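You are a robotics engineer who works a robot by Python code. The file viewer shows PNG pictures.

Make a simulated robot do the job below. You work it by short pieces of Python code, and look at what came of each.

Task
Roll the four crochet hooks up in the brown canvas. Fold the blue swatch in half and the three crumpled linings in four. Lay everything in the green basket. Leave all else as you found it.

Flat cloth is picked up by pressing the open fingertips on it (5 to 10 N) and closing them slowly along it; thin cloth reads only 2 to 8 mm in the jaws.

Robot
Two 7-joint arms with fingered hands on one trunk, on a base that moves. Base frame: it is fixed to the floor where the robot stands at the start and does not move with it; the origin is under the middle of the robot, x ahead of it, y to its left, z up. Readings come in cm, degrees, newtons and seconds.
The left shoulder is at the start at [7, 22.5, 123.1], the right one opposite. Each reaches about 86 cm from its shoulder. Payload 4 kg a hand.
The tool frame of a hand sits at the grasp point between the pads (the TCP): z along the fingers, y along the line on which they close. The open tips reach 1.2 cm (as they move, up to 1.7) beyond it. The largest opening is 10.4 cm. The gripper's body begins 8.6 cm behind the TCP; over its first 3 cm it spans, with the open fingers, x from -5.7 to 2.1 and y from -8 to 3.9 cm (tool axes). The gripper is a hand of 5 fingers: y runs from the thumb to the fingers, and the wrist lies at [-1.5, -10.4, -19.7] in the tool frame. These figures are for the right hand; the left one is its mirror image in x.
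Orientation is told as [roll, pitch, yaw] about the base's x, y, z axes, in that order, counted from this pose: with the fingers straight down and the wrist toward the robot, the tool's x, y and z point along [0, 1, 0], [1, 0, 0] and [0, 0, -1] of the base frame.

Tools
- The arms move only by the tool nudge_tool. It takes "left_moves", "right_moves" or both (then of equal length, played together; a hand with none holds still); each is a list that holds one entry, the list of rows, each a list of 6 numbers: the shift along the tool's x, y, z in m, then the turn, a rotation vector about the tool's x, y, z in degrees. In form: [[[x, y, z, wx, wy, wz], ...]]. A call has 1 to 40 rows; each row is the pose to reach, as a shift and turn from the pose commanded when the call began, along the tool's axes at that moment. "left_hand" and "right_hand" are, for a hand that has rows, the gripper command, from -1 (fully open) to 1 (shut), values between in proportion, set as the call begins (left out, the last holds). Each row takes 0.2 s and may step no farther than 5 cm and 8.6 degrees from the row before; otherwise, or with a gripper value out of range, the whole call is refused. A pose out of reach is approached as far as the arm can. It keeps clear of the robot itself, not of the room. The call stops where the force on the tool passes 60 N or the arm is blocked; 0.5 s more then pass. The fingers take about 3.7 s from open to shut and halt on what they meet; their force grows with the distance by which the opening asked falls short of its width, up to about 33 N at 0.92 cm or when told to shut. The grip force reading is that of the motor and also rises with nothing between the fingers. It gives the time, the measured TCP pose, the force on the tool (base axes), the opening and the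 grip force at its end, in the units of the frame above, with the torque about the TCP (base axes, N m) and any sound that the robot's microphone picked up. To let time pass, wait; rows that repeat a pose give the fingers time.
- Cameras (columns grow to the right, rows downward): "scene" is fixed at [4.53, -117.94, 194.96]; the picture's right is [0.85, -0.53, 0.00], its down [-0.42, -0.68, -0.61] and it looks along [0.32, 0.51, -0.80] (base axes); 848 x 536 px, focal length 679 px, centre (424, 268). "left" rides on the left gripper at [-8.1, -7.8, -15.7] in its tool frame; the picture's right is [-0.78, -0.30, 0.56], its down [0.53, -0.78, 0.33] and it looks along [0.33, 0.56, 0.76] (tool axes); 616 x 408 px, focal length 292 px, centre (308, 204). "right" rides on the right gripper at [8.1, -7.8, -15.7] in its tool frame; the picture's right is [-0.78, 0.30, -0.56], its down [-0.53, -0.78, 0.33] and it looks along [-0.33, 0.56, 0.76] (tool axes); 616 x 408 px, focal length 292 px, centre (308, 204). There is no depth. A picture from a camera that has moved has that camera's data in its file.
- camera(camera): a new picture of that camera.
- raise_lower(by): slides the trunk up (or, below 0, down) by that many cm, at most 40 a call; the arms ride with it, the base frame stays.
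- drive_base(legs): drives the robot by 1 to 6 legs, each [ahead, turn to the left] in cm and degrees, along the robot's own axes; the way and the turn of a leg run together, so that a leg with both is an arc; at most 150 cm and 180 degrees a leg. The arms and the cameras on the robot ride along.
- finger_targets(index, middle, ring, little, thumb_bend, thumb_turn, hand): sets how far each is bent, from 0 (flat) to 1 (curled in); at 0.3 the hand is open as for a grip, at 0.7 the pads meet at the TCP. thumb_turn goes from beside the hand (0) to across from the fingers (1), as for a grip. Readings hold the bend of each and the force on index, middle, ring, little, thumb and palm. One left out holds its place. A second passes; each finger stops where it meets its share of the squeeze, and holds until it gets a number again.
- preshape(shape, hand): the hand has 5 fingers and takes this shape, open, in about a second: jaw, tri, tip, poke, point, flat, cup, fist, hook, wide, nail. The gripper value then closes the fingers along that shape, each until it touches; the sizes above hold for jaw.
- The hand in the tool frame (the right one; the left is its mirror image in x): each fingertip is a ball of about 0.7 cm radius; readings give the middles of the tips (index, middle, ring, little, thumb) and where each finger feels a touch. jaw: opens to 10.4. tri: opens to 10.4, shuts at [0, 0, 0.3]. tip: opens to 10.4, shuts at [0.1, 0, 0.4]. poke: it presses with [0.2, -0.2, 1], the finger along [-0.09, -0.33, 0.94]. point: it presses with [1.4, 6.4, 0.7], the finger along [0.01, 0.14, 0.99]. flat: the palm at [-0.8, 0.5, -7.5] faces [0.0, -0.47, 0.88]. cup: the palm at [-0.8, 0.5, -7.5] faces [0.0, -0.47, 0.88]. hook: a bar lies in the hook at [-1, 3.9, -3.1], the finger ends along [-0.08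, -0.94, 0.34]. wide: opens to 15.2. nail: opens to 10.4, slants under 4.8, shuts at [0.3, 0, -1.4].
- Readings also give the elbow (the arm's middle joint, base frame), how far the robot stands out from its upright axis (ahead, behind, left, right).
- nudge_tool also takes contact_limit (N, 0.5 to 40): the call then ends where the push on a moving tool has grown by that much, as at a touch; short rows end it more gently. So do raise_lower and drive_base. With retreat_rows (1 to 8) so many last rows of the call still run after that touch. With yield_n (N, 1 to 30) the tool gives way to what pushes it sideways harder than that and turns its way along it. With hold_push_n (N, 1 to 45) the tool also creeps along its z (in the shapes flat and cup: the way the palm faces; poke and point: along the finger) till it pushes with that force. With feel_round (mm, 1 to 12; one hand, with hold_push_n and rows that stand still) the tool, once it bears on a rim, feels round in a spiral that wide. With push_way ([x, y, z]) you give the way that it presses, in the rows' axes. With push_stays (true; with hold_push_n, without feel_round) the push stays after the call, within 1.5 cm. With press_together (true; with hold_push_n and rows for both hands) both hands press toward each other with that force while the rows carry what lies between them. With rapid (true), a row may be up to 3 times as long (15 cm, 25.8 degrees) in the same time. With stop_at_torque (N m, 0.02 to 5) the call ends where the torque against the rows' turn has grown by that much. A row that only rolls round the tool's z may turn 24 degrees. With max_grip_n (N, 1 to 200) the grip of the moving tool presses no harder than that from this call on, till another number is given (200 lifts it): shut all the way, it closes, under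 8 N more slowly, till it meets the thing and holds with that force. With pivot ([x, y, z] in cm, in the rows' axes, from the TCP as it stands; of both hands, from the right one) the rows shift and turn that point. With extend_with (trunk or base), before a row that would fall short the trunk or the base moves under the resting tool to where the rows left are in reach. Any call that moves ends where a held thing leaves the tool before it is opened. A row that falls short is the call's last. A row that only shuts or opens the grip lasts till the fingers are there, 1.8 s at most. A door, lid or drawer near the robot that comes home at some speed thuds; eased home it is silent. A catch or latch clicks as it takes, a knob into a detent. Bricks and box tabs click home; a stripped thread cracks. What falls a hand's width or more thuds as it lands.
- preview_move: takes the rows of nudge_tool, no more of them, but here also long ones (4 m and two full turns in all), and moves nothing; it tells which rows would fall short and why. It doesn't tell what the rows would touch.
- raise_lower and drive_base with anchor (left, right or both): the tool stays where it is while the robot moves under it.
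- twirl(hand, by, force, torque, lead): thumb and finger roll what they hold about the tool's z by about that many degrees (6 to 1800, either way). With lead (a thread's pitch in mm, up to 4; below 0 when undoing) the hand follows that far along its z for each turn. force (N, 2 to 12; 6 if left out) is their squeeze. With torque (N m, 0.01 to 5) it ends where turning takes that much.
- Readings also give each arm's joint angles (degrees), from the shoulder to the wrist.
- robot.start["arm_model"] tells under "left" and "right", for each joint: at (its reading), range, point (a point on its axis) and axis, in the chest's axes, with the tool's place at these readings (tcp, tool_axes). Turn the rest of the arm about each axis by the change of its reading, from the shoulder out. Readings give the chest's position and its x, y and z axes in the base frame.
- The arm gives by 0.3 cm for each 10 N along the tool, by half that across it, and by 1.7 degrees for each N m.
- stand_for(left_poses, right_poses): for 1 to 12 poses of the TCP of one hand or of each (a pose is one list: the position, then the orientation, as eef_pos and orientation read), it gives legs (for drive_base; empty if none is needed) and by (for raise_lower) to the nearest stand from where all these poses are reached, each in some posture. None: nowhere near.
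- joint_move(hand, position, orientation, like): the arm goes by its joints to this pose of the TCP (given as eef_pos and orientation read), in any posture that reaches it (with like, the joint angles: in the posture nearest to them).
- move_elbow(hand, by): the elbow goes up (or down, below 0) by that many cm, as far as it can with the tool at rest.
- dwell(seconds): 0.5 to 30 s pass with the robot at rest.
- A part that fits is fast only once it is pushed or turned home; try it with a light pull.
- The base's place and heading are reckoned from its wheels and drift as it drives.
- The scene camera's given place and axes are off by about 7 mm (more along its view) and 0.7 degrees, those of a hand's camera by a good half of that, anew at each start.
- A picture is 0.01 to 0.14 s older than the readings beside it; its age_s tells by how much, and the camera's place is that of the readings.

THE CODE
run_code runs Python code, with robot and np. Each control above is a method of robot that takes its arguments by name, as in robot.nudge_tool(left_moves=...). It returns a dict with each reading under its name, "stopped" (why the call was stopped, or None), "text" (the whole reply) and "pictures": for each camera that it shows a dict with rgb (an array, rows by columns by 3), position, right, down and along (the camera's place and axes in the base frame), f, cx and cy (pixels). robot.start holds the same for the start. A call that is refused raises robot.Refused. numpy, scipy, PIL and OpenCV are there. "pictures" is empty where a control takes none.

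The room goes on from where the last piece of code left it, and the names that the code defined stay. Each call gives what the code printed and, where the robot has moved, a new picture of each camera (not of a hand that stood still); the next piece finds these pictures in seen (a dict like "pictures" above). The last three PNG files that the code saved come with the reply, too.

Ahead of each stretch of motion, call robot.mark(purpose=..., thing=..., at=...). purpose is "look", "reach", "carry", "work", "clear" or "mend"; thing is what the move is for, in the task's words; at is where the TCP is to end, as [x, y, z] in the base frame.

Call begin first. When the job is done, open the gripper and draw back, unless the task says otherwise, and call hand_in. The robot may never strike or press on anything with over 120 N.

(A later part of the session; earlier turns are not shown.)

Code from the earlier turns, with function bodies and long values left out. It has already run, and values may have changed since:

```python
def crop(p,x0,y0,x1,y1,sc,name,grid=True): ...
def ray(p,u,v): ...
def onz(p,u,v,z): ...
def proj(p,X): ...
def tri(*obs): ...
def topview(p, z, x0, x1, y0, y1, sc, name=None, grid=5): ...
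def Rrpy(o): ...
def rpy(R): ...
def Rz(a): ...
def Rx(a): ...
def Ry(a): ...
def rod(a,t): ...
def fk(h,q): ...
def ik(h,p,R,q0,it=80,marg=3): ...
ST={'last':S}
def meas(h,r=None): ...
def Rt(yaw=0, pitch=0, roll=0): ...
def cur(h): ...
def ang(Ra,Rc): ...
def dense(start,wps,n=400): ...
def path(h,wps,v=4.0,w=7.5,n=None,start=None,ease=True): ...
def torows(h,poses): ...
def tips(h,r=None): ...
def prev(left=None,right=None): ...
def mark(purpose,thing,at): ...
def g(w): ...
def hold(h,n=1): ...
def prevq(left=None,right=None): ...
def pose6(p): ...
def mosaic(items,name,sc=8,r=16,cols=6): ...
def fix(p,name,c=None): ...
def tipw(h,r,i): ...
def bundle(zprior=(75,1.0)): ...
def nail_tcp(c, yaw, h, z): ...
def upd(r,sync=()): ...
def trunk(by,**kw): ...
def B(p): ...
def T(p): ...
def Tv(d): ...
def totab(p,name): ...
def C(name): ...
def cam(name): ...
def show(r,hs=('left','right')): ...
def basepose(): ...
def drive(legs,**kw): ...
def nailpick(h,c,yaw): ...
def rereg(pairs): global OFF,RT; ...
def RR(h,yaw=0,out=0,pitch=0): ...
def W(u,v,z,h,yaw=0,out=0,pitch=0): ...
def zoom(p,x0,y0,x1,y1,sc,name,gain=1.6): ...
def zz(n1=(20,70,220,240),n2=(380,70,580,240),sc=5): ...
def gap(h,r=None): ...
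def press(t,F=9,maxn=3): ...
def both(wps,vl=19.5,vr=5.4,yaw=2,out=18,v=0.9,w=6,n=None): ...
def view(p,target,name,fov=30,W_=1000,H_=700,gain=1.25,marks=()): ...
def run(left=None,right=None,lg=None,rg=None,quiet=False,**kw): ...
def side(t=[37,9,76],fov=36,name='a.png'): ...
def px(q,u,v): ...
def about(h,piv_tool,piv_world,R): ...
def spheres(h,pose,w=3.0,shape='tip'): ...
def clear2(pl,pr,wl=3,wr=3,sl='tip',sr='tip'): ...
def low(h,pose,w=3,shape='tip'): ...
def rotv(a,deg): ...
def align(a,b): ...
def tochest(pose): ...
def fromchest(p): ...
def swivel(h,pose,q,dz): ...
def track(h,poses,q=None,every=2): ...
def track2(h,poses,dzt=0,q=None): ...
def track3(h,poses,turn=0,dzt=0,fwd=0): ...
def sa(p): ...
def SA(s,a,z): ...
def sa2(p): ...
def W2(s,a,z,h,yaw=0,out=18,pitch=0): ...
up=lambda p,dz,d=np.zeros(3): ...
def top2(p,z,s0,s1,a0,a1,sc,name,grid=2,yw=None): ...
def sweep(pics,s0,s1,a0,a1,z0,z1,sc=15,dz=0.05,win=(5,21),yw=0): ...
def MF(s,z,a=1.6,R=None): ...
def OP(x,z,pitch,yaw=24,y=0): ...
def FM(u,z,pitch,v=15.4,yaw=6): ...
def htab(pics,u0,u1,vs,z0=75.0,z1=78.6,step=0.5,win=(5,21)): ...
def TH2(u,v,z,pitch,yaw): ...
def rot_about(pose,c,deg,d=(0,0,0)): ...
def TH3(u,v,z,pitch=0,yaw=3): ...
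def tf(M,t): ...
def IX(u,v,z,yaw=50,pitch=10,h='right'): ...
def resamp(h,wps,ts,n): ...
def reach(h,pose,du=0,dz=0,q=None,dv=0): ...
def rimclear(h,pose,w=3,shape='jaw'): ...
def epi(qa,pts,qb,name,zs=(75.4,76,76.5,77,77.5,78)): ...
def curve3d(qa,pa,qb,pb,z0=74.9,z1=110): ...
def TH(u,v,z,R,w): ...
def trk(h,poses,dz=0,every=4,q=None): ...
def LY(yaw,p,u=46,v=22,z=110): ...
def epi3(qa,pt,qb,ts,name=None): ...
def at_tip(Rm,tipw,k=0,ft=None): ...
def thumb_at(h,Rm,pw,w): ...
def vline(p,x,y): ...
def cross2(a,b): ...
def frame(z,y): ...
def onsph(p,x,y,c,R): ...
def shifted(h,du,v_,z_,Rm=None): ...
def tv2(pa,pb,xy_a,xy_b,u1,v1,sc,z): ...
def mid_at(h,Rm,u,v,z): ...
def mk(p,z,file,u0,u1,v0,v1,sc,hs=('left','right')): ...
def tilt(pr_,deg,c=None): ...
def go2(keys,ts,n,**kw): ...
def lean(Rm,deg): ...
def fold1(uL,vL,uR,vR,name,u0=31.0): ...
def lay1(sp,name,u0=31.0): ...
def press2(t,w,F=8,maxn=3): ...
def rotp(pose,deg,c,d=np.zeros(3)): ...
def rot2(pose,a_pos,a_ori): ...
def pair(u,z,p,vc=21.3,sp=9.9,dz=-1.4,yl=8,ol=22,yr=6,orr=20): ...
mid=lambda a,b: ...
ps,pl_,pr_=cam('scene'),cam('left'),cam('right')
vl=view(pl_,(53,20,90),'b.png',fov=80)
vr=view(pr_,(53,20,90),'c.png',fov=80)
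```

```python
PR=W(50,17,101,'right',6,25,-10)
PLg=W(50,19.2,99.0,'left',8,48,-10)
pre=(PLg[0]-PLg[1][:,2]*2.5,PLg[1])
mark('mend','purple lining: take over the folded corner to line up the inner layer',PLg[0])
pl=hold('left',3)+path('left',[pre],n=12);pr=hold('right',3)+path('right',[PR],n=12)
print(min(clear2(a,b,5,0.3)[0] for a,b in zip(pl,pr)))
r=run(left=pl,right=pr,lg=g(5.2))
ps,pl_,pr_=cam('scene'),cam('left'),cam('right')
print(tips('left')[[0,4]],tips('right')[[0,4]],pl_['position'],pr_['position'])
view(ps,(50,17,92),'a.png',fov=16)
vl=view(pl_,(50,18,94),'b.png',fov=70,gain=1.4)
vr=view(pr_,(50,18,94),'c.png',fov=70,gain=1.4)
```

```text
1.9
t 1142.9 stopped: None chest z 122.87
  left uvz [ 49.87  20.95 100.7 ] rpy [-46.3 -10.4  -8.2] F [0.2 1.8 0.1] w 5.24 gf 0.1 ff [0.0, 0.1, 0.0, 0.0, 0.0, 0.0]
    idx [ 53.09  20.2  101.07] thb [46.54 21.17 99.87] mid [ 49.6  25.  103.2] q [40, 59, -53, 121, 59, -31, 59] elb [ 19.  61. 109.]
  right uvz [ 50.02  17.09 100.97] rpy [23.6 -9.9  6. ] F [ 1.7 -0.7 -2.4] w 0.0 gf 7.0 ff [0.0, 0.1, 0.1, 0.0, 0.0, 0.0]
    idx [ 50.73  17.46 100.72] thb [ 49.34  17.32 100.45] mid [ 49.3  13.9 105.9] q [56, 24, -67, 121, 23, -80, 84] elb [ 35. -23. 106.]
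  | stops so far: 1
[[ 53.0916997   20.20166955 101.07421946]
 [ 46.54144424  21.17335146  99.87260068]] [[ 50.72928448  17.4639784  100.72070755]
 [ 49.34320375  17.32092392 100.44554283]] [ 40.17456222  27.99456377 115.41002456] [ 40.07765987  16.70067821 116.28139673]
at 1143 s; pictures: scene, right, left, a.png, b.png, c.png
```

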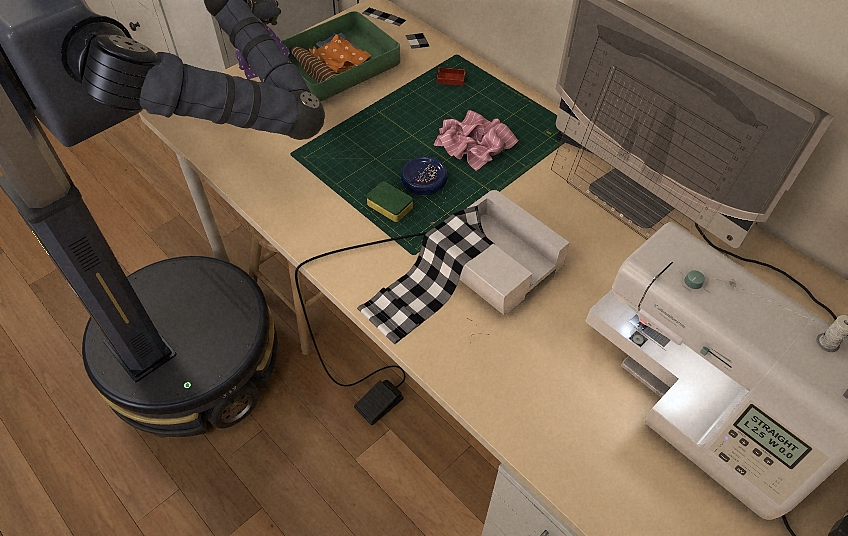

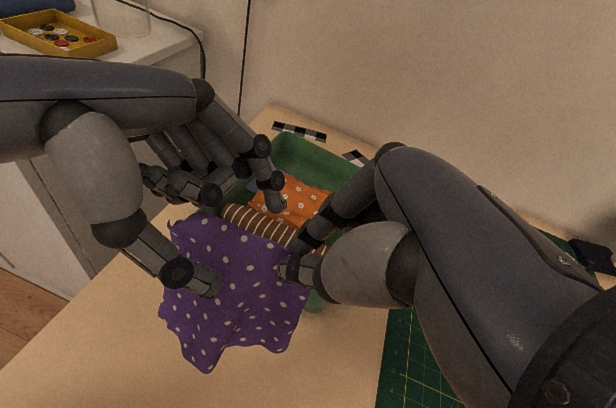

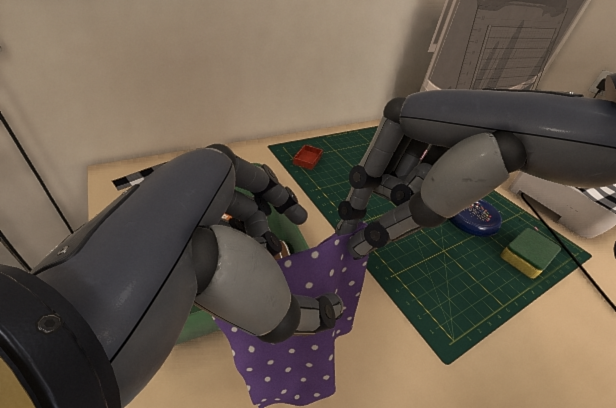

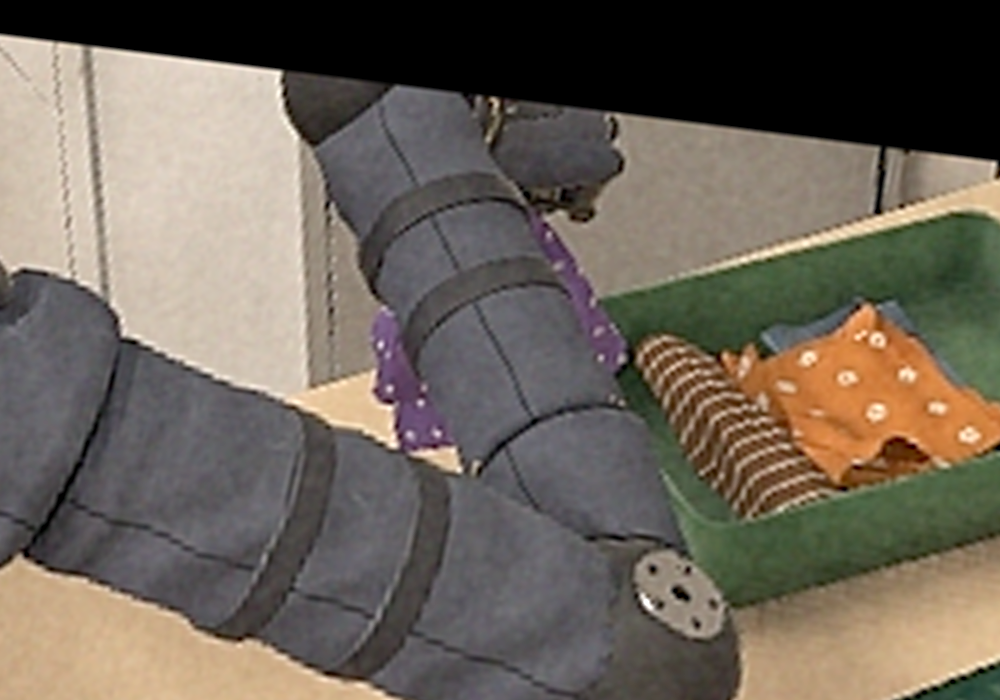

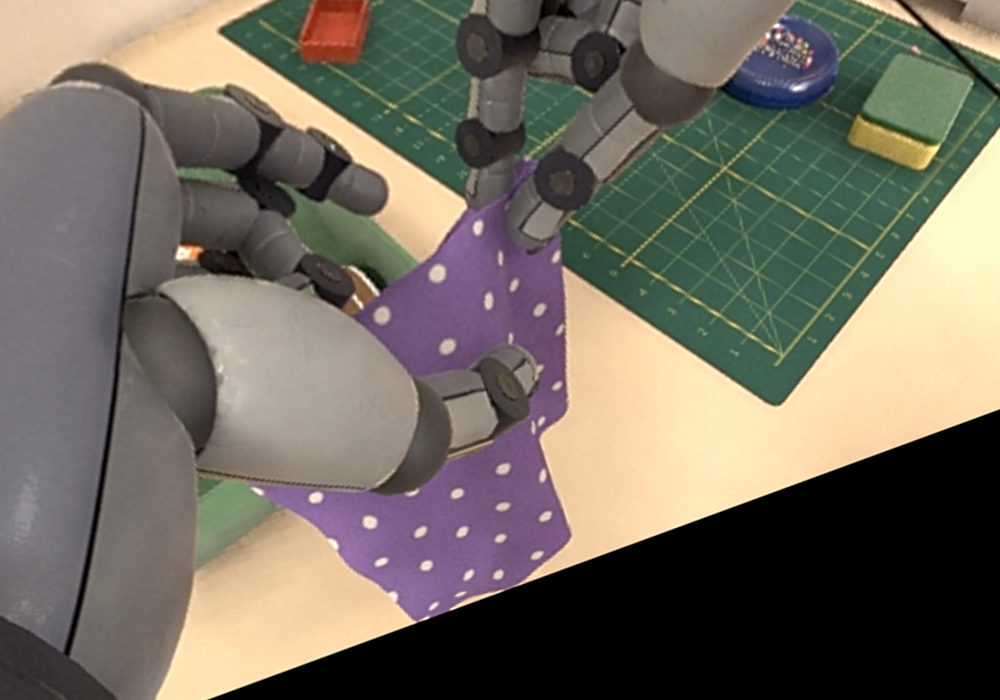

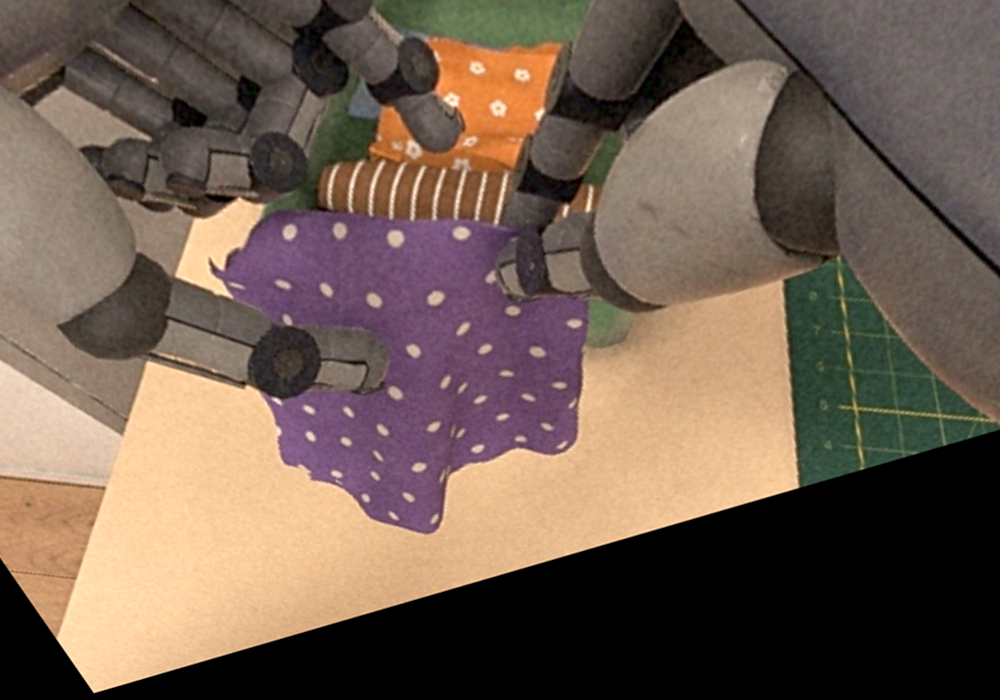

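```python
for a,b in [((478,228),(461,233)),((437,273),(396,238)),((382,315),(339,231)),((447,346),(374,300)),((489,300),(435,298)),((566,410),(570,450)),((570,537),(432,532)),((556,257),(575,323)),((540,309),(537,352))]:
    print(a,b,tri((vl,*a),(vr,*b)))
```

```text
(478, 228) (461, 233) (array([ 49.87,  18.97, 101.16]), [0.0, 0.0])
(437, 273) (396, 238) (array([ 49.72,  20.64, 100.85]), [0.01, 0.01])
(382, 315) (339, 231) (array([ 50.08,  22.32, 100.29]), [0.0, 0.0])
(447, 346) (374, 300) (array([48.78, 21.3 , 99.09]), [0.01, 0.01])
(489, 300) (435, 298) (array([48.85, 19.6 , 99.5 ]), [0.01, 0.01])
(566, 410) (570, 450) (array([48.92, 14.86, 86.81]), [0.04, 0.04])
(570, 537) (432, 532) (array([44.47, 19.85, 89.05]), [0.02, 0.02])
(556, 257) (575, 323) (array([49.64, 15.73, 97.46]), [0.02, 0.02])
(540, 309) (537, 352) (array([49.3 , 16.74, 95.86]), [0.04, 0.04])
at 1143 s; pictures: none, as the robot has not moved
```

```python
PLg=W(49.9,19.3,99.6,'left',6,48,-10)
print(clear2(PLg,cur('right'),0.3,0.3),clear2(PLg,cur('right'),0.3,4))
mark('mend','purple lining: take over the folded corner',PLg[0])
pl=path('left',[PLg],n=5)
r=run(left=pl,lg=g(3.2),quiet=True)
r=run(left=hold('left',6),lg=1,max_grip_n=14)
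print(r['left_fingertips'])
```

```text
(0.2, [51.0, 19.0, 100.0]) (0.8, [52.0, 20.0, 101.0])
t 1148.6 stopped: None chest z 122.87
  left uvz [49.91 19.28 99.71] rpy [-46.8 -10.7  -5.9] F [3.6 2.1 1.7] w 0.0 gf 14.2 ff [0.0, 0.1, 0.0, 0.0, 0.1, 0.0]
    idx [50.77 18.69 99.62] thb [49.38 19.24 99.26] mid [ 49.6  24.3 103. ] q [36, 55, -51, 122, 48, -33, 66] elb [ 19.  60. 107.]
  | stops so far: 1
[[-0.15, 0.88, 0.54], [0.92, -0.2, -5.92], [2.53, -0.5, -6.45], [3.69, -0.64, -6.99], [0.19, -0.6, 0.3]]
at 1149 s; pictures: scene, left
```

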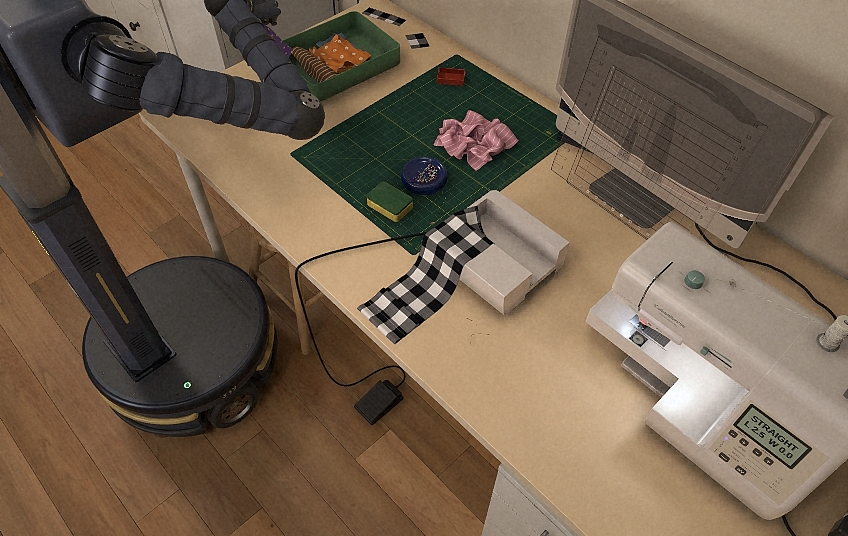

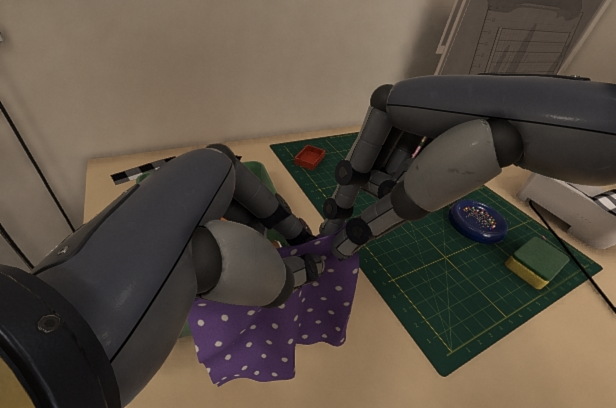

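```python
PR1=W(50,12.5,100.5,'right',6,33,-8)
PR2=W(50.5,7.5,90.5,'right',4,60,-3)
PL2=W(49.9,19.3,101,'left',6,60,-8)
pr=hold('right',3)+path('right',[PR1,PR2],n=15);pl=hold('left',7)+path('left',[PL2],n=11)
print(min(clear2(a,b,0.3,5)[0] for a,b in zip(pl,pr)),low('right',PR2,7));trk('right',pr,every=6);trk('left',pl,every=8)
mark('mend','purple lining: lower ends of the closed edges',PR2[0])
r=run(left=pl,right=pr,rg=g(6.5))
ps,pl_,pr_=cam('scene'),cam('left'),cam('right')
print(pl_['position'],pr_['position'])
view(ps,(50,17,92),'a.png',fov=16)
vl=view(pl_,(50,16,93),'b.png',fov=60,gain=1.4)
vr=view(pr_,(50,16,93),'c.png',fov=70,gain=1.4)
```

```text
1.0 87.34
0 [ 56  25 -67 121  23 -80  83] err 0.0 elb(chest) [ 33. -35. -17.] wr [37. -5. -7.]
6 [ 50  36 -62 125  29 -67  83] err 0.0 elb(chest) [ 29. -40. -17.] wr [ 38. -12.  -8.]
12 [ 37  48 -58 120  35 -37  82] err 0.0 elb(chest) [ 22. -46. -18.] wr [ 39. -20. -16.]
17 [ 31  49 -62 109  40 -15  79] err 0.0 elb(chest) [ 20. -46. -19.] wr [ 39. -23. -24.]
0 [ 36  55 -52 122  49 -34  66] err 0.0 elb(chest) [ 20.  49. -16.] wr [ 39.  24. -13.]
8 [ 36  55 -52 122  51 -32  66] err 0.0 elb(chest) [ 20.  49. -16.] wr [ 39.  24. -13.]
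16 [ 38  57 -55 118  68 -21  57] err 0.0 elb(chest) [ 20.  49. -14.] wr [ 40.  26. -15.]
17 [ 38  58 -55 118  69 -20  56] err 0.0 elb(chest) [ 20.  49. -14.] wr [ 40.  26. -15.]
t 1153.7 stopped: None chest z 122.84
  left uvz [ 49.93  19.31 100.93] rpy [-58.7  -8.3  -5.9] F [ 1.1  2.  -0.5] w 0.0 gf 6.2 ff [0.0, 0.0, 0.0, 0.0, 0.1, 0.1]
    idx [ 50.54  18.77 100.85] thb [ 49.32  19.18 100.46] mid [ 50.   24.9 103.2] q [37, 57, -55, 118, 67, -21, 58] elb [ 19.  61. 108.]
  right uvz [50.57  7.54 90.5 ] rpy [59.5 -2.8  4. ] F [ 0.5 -1.8 -5.3] w 6.49 gf 0.2 ff [0.1, 0.0, 0.1, 0.1, 0.0, 0.0]
    idx [54.5   8.17 90.45] thb [46.52  7.51 90.2 ] mid [50.5  3.1 92.1] q [31, 49, -61, 109, 41, -15, 78] elb [ 22. -35. 104.]
  | stops so far: 1
[ 41.07716063  29.21363623 114.4180657 ] [ 43.42938165  -2.3236545  104.20277707]
at 1154 s; pictures: scene, right, left, a.png, b.png, c.png
```

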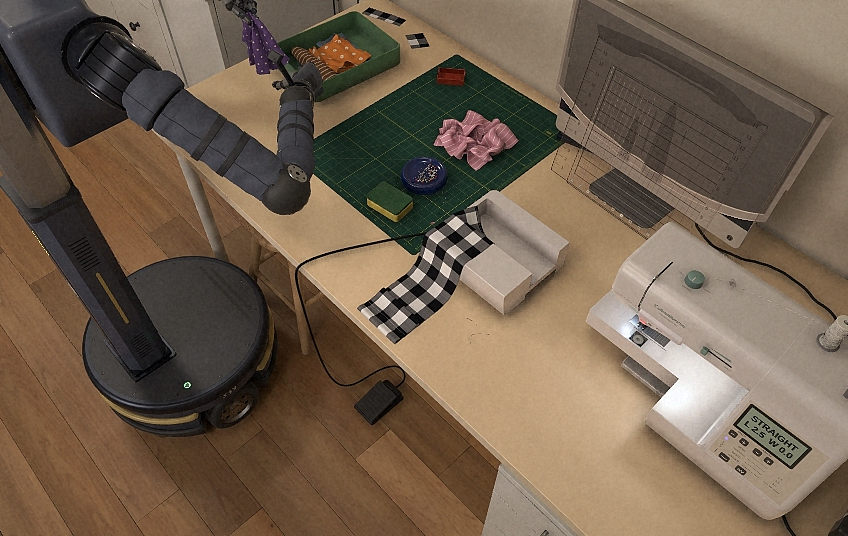

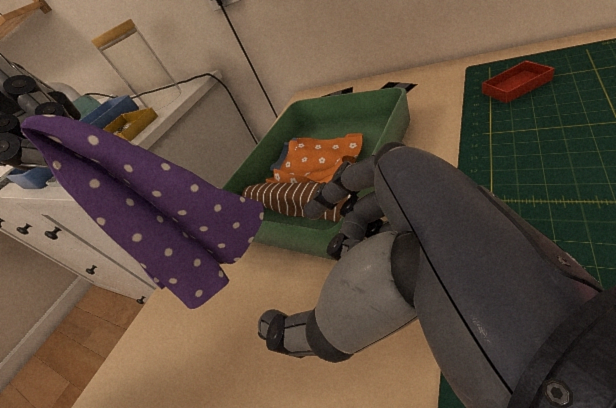

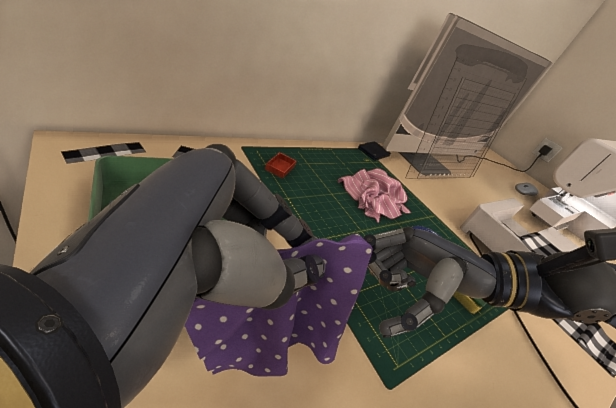

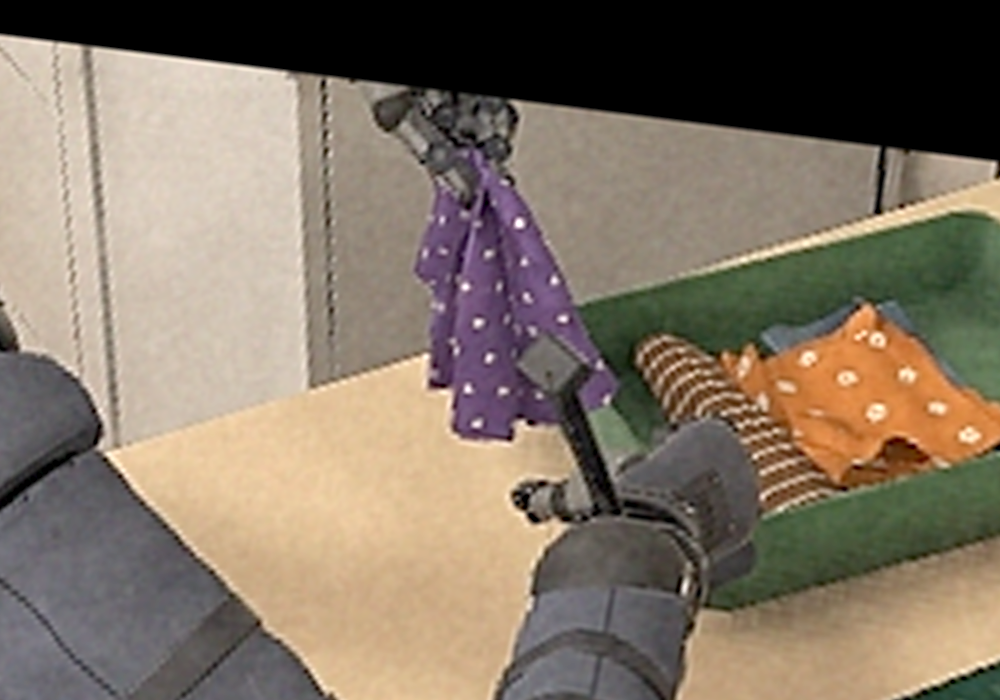

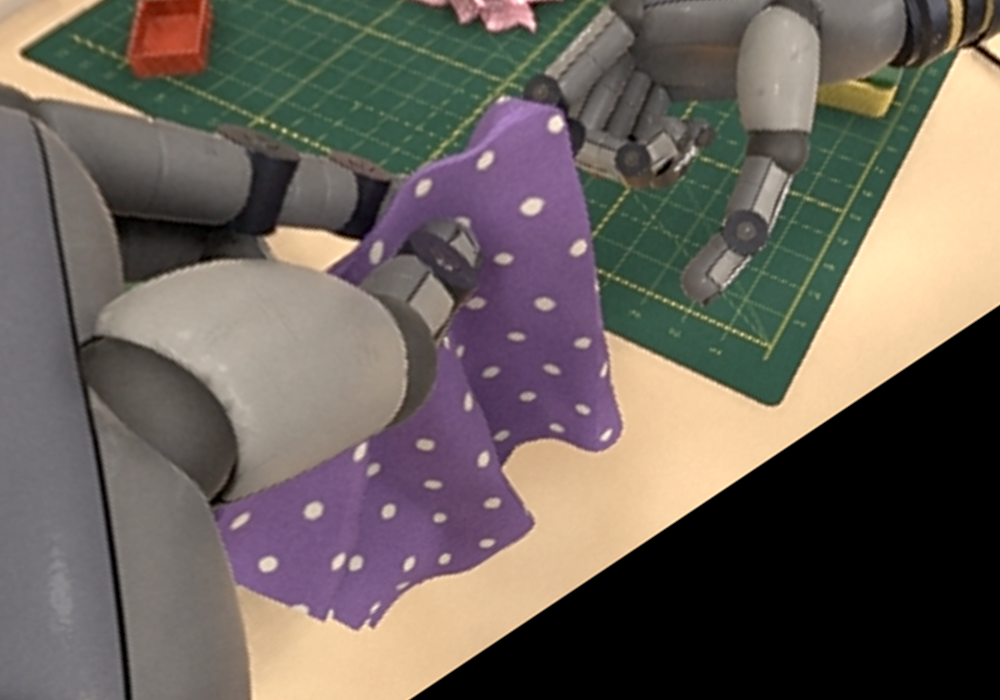

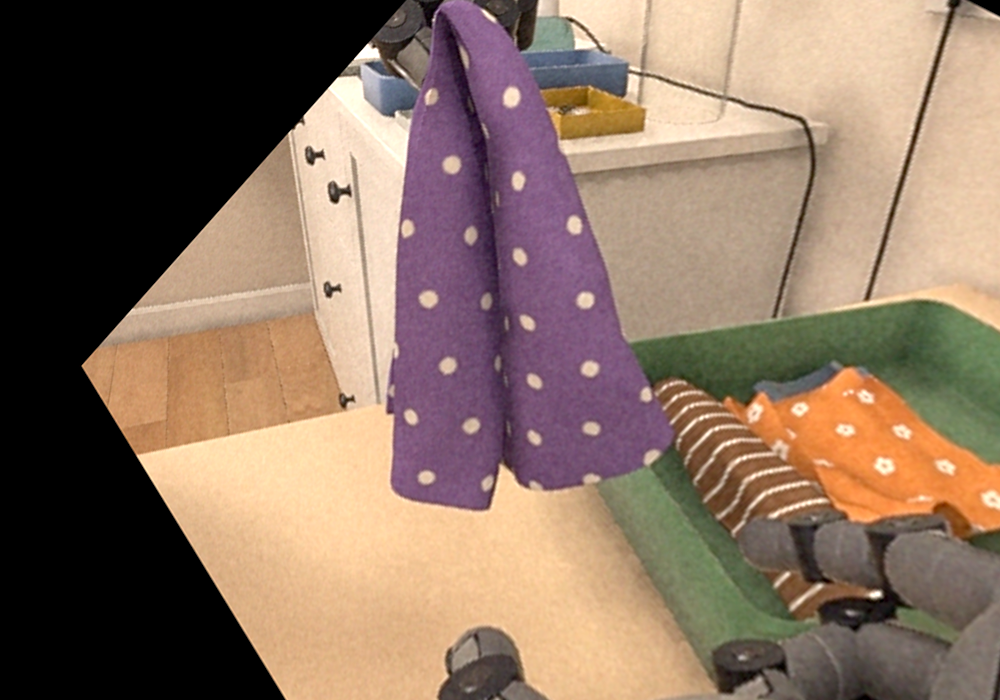

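```python
vs=view(ps,(51,17,93),'a.png',fov=7.5,W_=900,H_=1000,gain=1.6)
vr=view(pr_,(51,16,94),'c.png',fov=44,W_=900,H_=1000,gain=1.6)
vl=view(pl_,(49,17,94),'b.png',fov=42,W_=900,H_=1000,gain=1.6)
```

```text
at 1154 s; pictures: a.png, c.png, b.png
```

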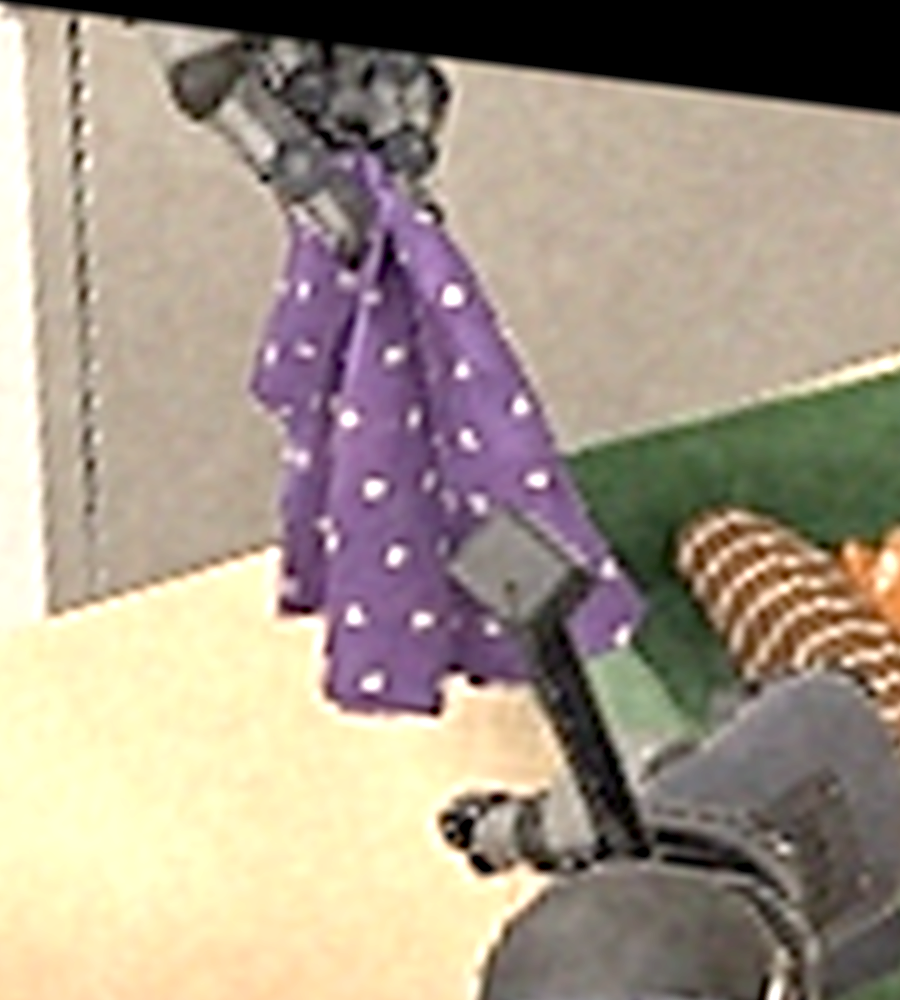

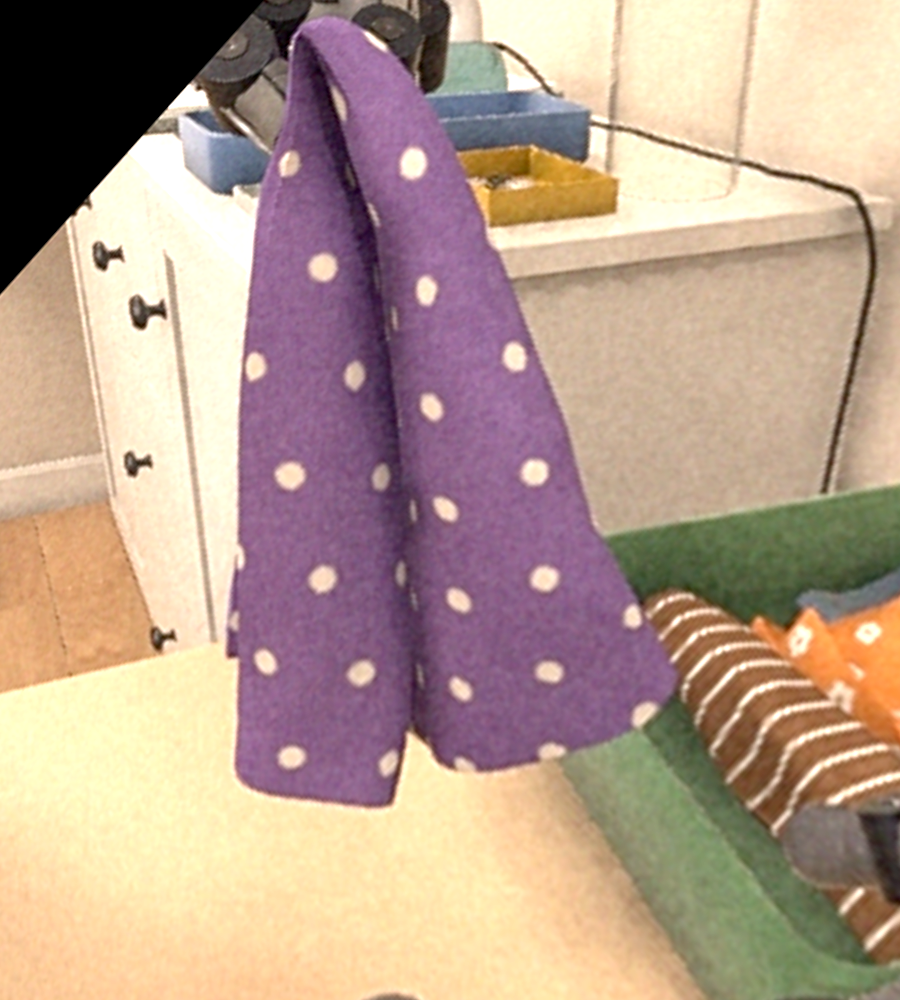

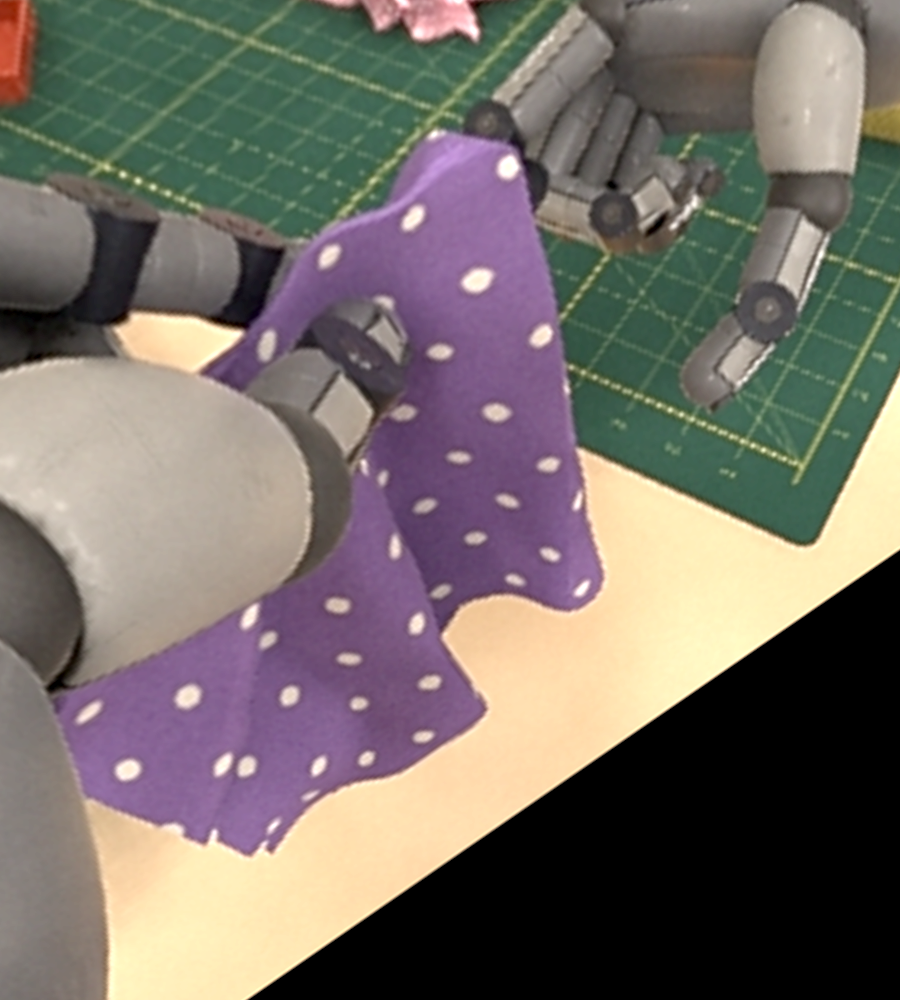

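```python
for a,b in [((541,335),(289,163)),((548,464),(255,366)),((578,500),(290,475)),((549,554),(238,555)),((582,588),(265,660)),((590,607),(240,780))]:
    print('L-R',a,b,tri((vl,*a),(vr,*b)))
prs=[((289,163),(371,297)),((323,267),(394,355)),((255,366),(348,418)),((290,475),(374,488)),((322,579),(396,555)),((265,660),(355,615)),((361,672),(422,621)),((291,757),(372,683)),
((413,163),(453,295)),((427,290),(462,370)),((514,356),(521,406)),((431,406),(468,438)),((535,472),(538,480)),((632,615),(609,567)),((645,714),(623,637)),((678,690),(648,607)),((325,20),(365,155))]
for a,b in prs: print('R-S',a,b,tri((vr,*a),(vs,*b)))
```

```text
L-R (541, 335) (289, 163) (array([ 47.79,  16.83, 100.32]), [0.64, 0.64])
L-R (548, 464) (255, 366) (array([47.16, 16.93, 96.9 ]), [0.36, 0.36])
L-R (578, 500) (290, 475) (array([47.13, 15.98, 94.98]), [0.67, 0.67])
L-R (549, 554) (238, 555) (array([46.75, 16.62, 93.32]), [0.04, 0.04])
L-R (582, 588) (265, 660) (array([46.56, 15.75, 91.29]), [0.4, 0.4])
L-R (590, 607) (240, 780) (array([46.13, 14.99, 89.23]), [0.04, 0.04])
R-S (289, 163) (371, 297) (array([ 48.15,  15.91, 100.79]), [0.02, 0.02])
R-S (323, 267) (394, 355) (array([48.52, 15.43, 99.17]), [0.06, 0.06])
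R-S (255, 366) (348, 418) (array([47.23, 15.49, 97.59]), [0.05, 0.05])
R-S (290, 475) (374, 488) (array([47.45, 14.45, 95.96]), [0.05, 0.05])
R-S (322, 579) (396, 555) (array([47.65, 13.56, 94.35]), [0.04, 0.04])
R-S (265, 660) (355, 615) (array([46.57, 13.77, 92.75]), [0.02, 0.02])
R-S (361, 672) (422, 621) (array([48.02, 12.82, 92.71]), [0.04, 0.04])
R-S (291, 757) (372, 683) (array([46.8 , 13.33, 90.82]), [0.05, 0.05])
R-S (413, 163) (453, 295) (array([ 50.  ,  15.01, 100.82]), [0.05, 0.05])
R-S (427, 290) (462, 370) (array([49.99, 14.45, 98.86]), [0.04, 0.04])
R-S (514, 356) (521, 406) (array([51.34, 13.8 , 97.73]), [0.06, 0.06])
R-S (431, 406) (468, 438) (array([49.95, 14.12, 96.95]), [0.08, 0.08])
R-S (535, 472) (538, 480) (array([51.44, 13.04, 95.87]), [0.07, 0.07])
R-S (632, 615) (609, 567) (array([54.06, 13.79, 91.84]), [0.01, 0.01])
R-S (645, 714) (623, 637) (array([53.82, 12.6 , 90.34]), [0.07, 0.07])
R-S (678, 690) (648, 607) (array([54.52, 12.56, 90.94]), [0.21, 0.21])
R-S (325, 20) (365, 155) (array([ 49.87,  19.51, 102.64]), [0.05, 0.05])
at 1154 s; pictures: none, as the robot has not moved
```

```python
PRg=W(50.3,16.2,91.6,'right',-3,70,-3)
pr=hold('right',1)+path('right',[W(50.3,11,91.8,'right',0,66,-3),PRg],n=11)
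trk('right',pr,every=4);print(clear2(cur('left'),PRg,0.3,10))
mark('mend','purple lining: lower ends of the closed edges',PRg[0])
r=run(right=pr,rg=-1)
ps,pl_,pr_=cam('scene'),cam('left'),cam('right')
print(pl_['position'],pr_['position'])
vs=view(ps,(51,17,93),'a.png',fov=9,W_=900,H_=900,gain=1.6)
vr=view(pr_,(50.5,16,93),'c.png',fov=60,W_=900,H_=900,gain=1.6)
vl=view(pl_,(49,16,93),'b.png',fov=42,W_=900,H_=900,gain=1.6)
```

```text
0 [ 31  49 -61 109  41 -15  78] err 0.0 elb(chest) [ 20. -46. -19.] wr [ 39. -23. -24.]
4 [ 23  43 -53 110  34 -18  82] err 0.0 elb(chest) [ 18. -44. -23.] wr [ 38. -20. -25.]
8 [ 17  33 -48 109  26 -20  84] err 0.0 elb(chest) [ 17. -39. -27.] wr [ 38. -16. -26.]
11 [ 15  28 -46 107  22 -21  84] err 0.0 elb(chest) [ 16. -37. -28.] wr [ 37. -14. -26.]
(8.8, [49.0, 19.0, 101.0])
t 1158.0 stopped: None chest z 122.86
  right uvz [50.28 16.21 91.61] rpy [69.9 -3.  -3.2] F [ 3.8 -2.9 -6.6] w 10.32 gf 0.1 ff [0.1, 0.0, 0.1, 0.0, 0.0, 0.1]
    idx [56.11 16.19 91.73] thb [44.33 16.74 91.26] mid [49.7 11.6 92.4] q [16, 28, -46, 107, 21, -21, 85] elb [ 18. -26.  95.]
  | stops so far: 1
[ 41.08696367  29.21166129 114.4180657 ] [ 41.91766519   4.95593157 103.27409237]
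at 1159 s; pictures: scene, right, a.png, c.png, b.png
```

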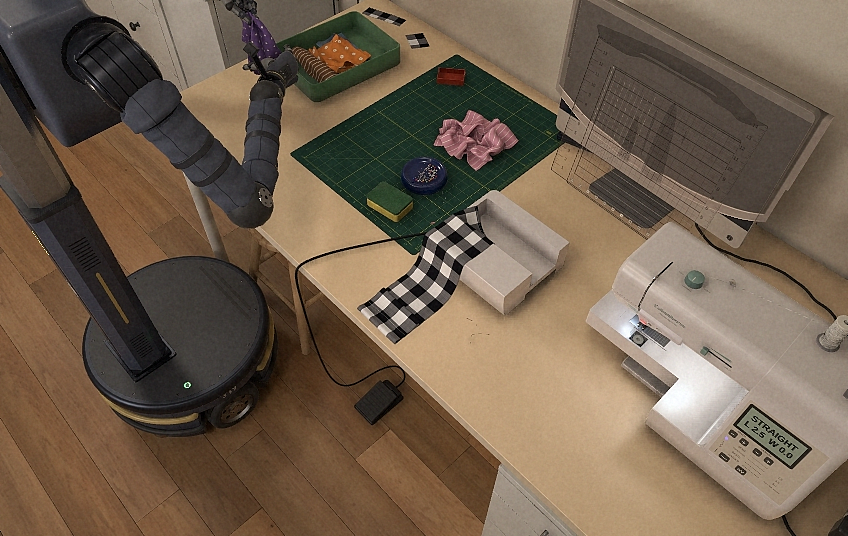

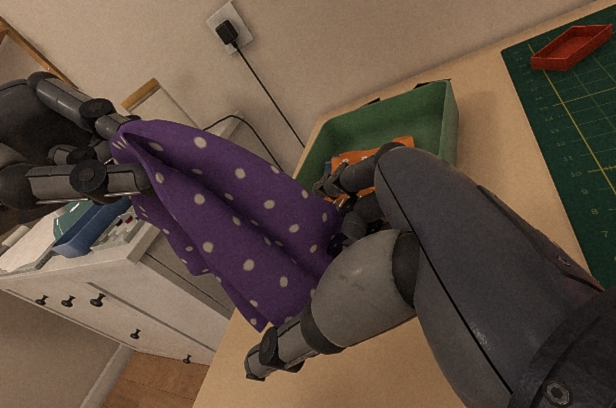

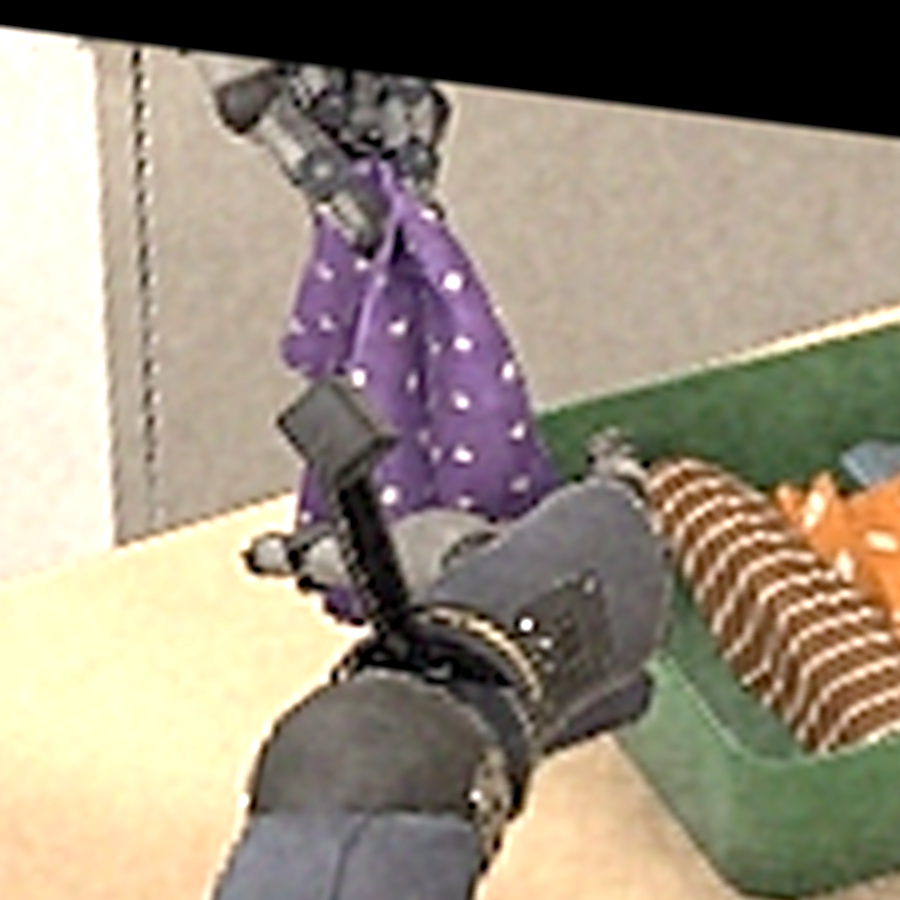

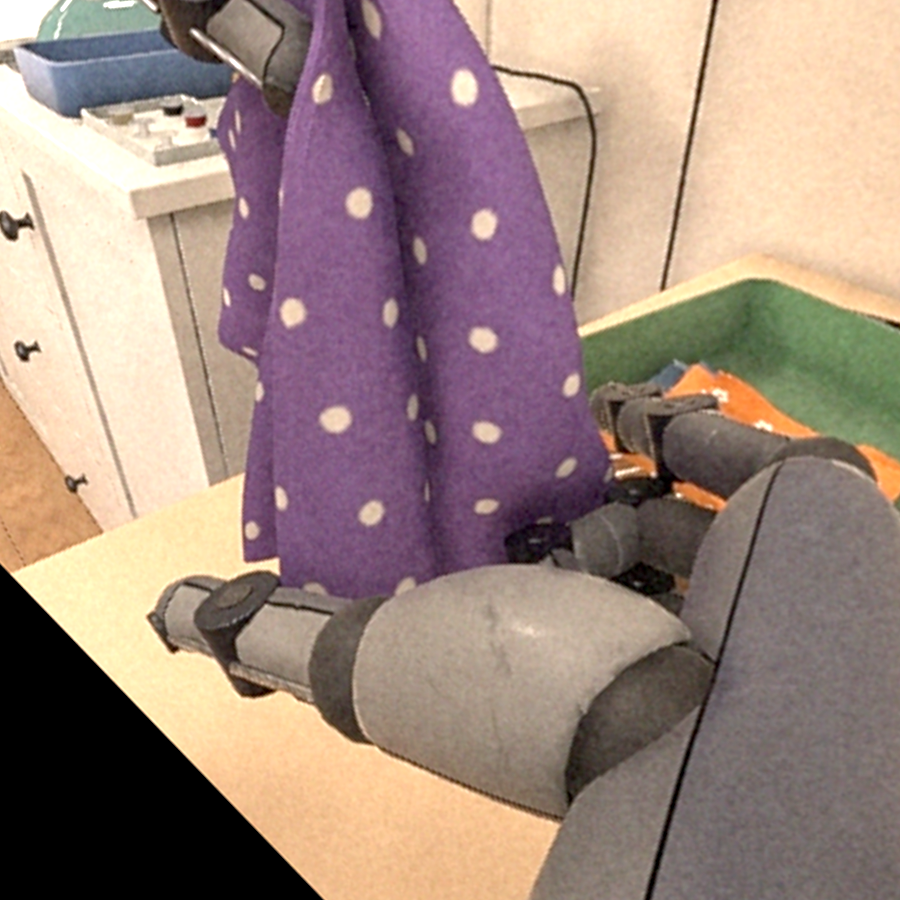

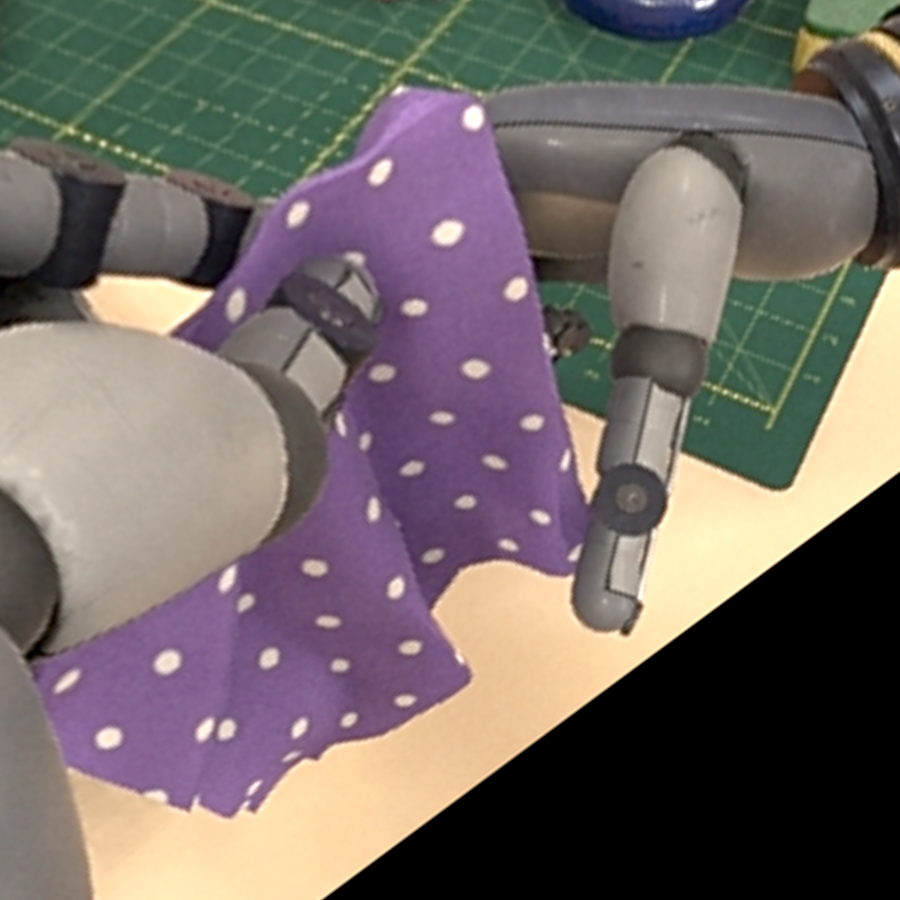

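```python
for a,b in [((571,384),(519,430)),((566,467),(520,485)),((487,432),(463,455)),((487,507),(465,503)),((559,280),(508,371)),((483,340),(461,401)),((371,512),(390,496)),((292,312),(358,378))]:
    print('R-S',a,b,tri((vr,*a),(vs,*b)))
for a,b in [((541,516),(281,497)),((565,459),(335,419)),((532,422),(292,312)),((575,552),(315,588)),((532,422),(281,196)),((565,459),(292,312)),((575,552),(281,497))]:
    print('L-R',a,b,tri((vl,*a),(vr,*b)))
for z in (89.5,90.5,91.5):print(z,onz(vr,611,470,z))
print([proj(vr,t) for t in tips('right')[[0,1,4]]],tips('right'))
```

```text
R-S (571, 384) (519, 430) (array([51.78, 13.82, 95.36]), [0.06, 0.06])
R-S (566, 467) (520, 485) (array([51.72, 13.63, 93.44]), [0.04, 0.04])
R-S (487, 432) (463, 455) (array([50.01, 14.21, 94.74]), [0.05, 0.05])
R-S (487, 507) (465, 503) (array([49.95, 14.02, 93.05]), [0.07, 0.07])
R-S (559, 280) (508, 371) (array([51.61, 14.23, 97.4 ]), [0.04, 0.04])
R-S (483, 340) (461, 401) (array([50.18, 14.63, 96.48]), [0.04, 0.04])
R-S (371, 512) (390, 496) (array([47.54, 14.49, 93.83]), [0.06, 0.06])
R-S (292, 312) (358, 378) (array([47.4 , 16.4 , 97.17]), [0.07, 0.07])
L-R (541, 516) (281, 497) (array([46.5 , 16.58, 93.2 ]), [0.14, 0.14])
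L-R (565, 459) (335, 419) (array([46.9 , 15.85, 94.93]), [0.74, 0.74])
L-R (532, 422) (292, 312) (array([47.06, 16.79, 96.83]), [0.46, 0.46])
L-R (575, 552) (315, 588) (array([46.22, 15.75, 91.2 ]), [0.49, 0.49])
L-R (532, 422) (281, 196) (array([47.04, 17.59, 98.42]), [0.95, 0.95])
L-R (565, 459) (292, 312) (array([46.63, 16.9 , 96.67]), [0.93, 0.93])
L-R (575, 552) (281, 497) (array([46.03, 16.72, 93.01]), [0.67, 0.67])
89.5 [56.49258776 16.14338611 89.5       ]
90.5 [55.43444743 15.33117618 90.5       ]
91.5 [54.37630711 14.51896626 91.5       ]
[array([610.22779063, 409.05299732]), array([560.35931675, 601.77479663]), array([187.39550926, 612.55576861])] [[56.11077637 16.18539563 91.73226459]
 [49.6813855  11.60168304 92.41769293]
 [49.24520689 10.14826358 91.15903488]
 [49.03558516  9.15873075 90.28035205]
 [44.33238611 16.7446783  91.25652746]]
at 1159 s; pictures: none, as the robot has not moved
```

```python
PRg=W(50.3,16.7,91.8,'right',-3,70,-3)
r=run(right=hold('right',3)+path('right',[PRg],n=6)+[PRg]*10,rg=1,max_grip_n=14)
print(r['right_fingertips'])
ps,pl_,pr_=cam('scene'),cam('left'),cam('right')
vs=view(ps,(51,17,93),'a.png',fov=9,W_=900,H_=900,gain=1.6)
vr=view(pr_,(50.5,16,94),'c.png',fov=60,W_=900,H_=900,gain=1.6)
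vl=view(pl_,(49,17,93),'b.png',fov=42,W_=900,H_=900,gain=1.6)
```

```text
t 1167.7 stopped: None chest z 122.86
  right uvz [50.34 16.7  91.81] rpy [69.9 -3.  -3.2] F [ 1.8 -2.6 -6.2] w 0.88 gf 13.8 ff [0.1, 0.1, 0.1, 0.1, 0.0, 0.0]
    idx [52.77 17.03 91.89] thb [51.25 16.66 92.09] mid [49.8 11.2 92.9] q [16, 27, -46, 107, 21, -22, 85] elb [ 18. -25.  94.]
  | stops so far: 1
[[0.12, 2.41, 0.45], [-0.83, -0.19, -5.54], [-2.53, -0.69, -6.29], [-3.58, -0.71, -6.92], [0.22, 0.92, -0.07]]
at 1168 s; pictures: scene, right, a.png, c.png, b.png
```

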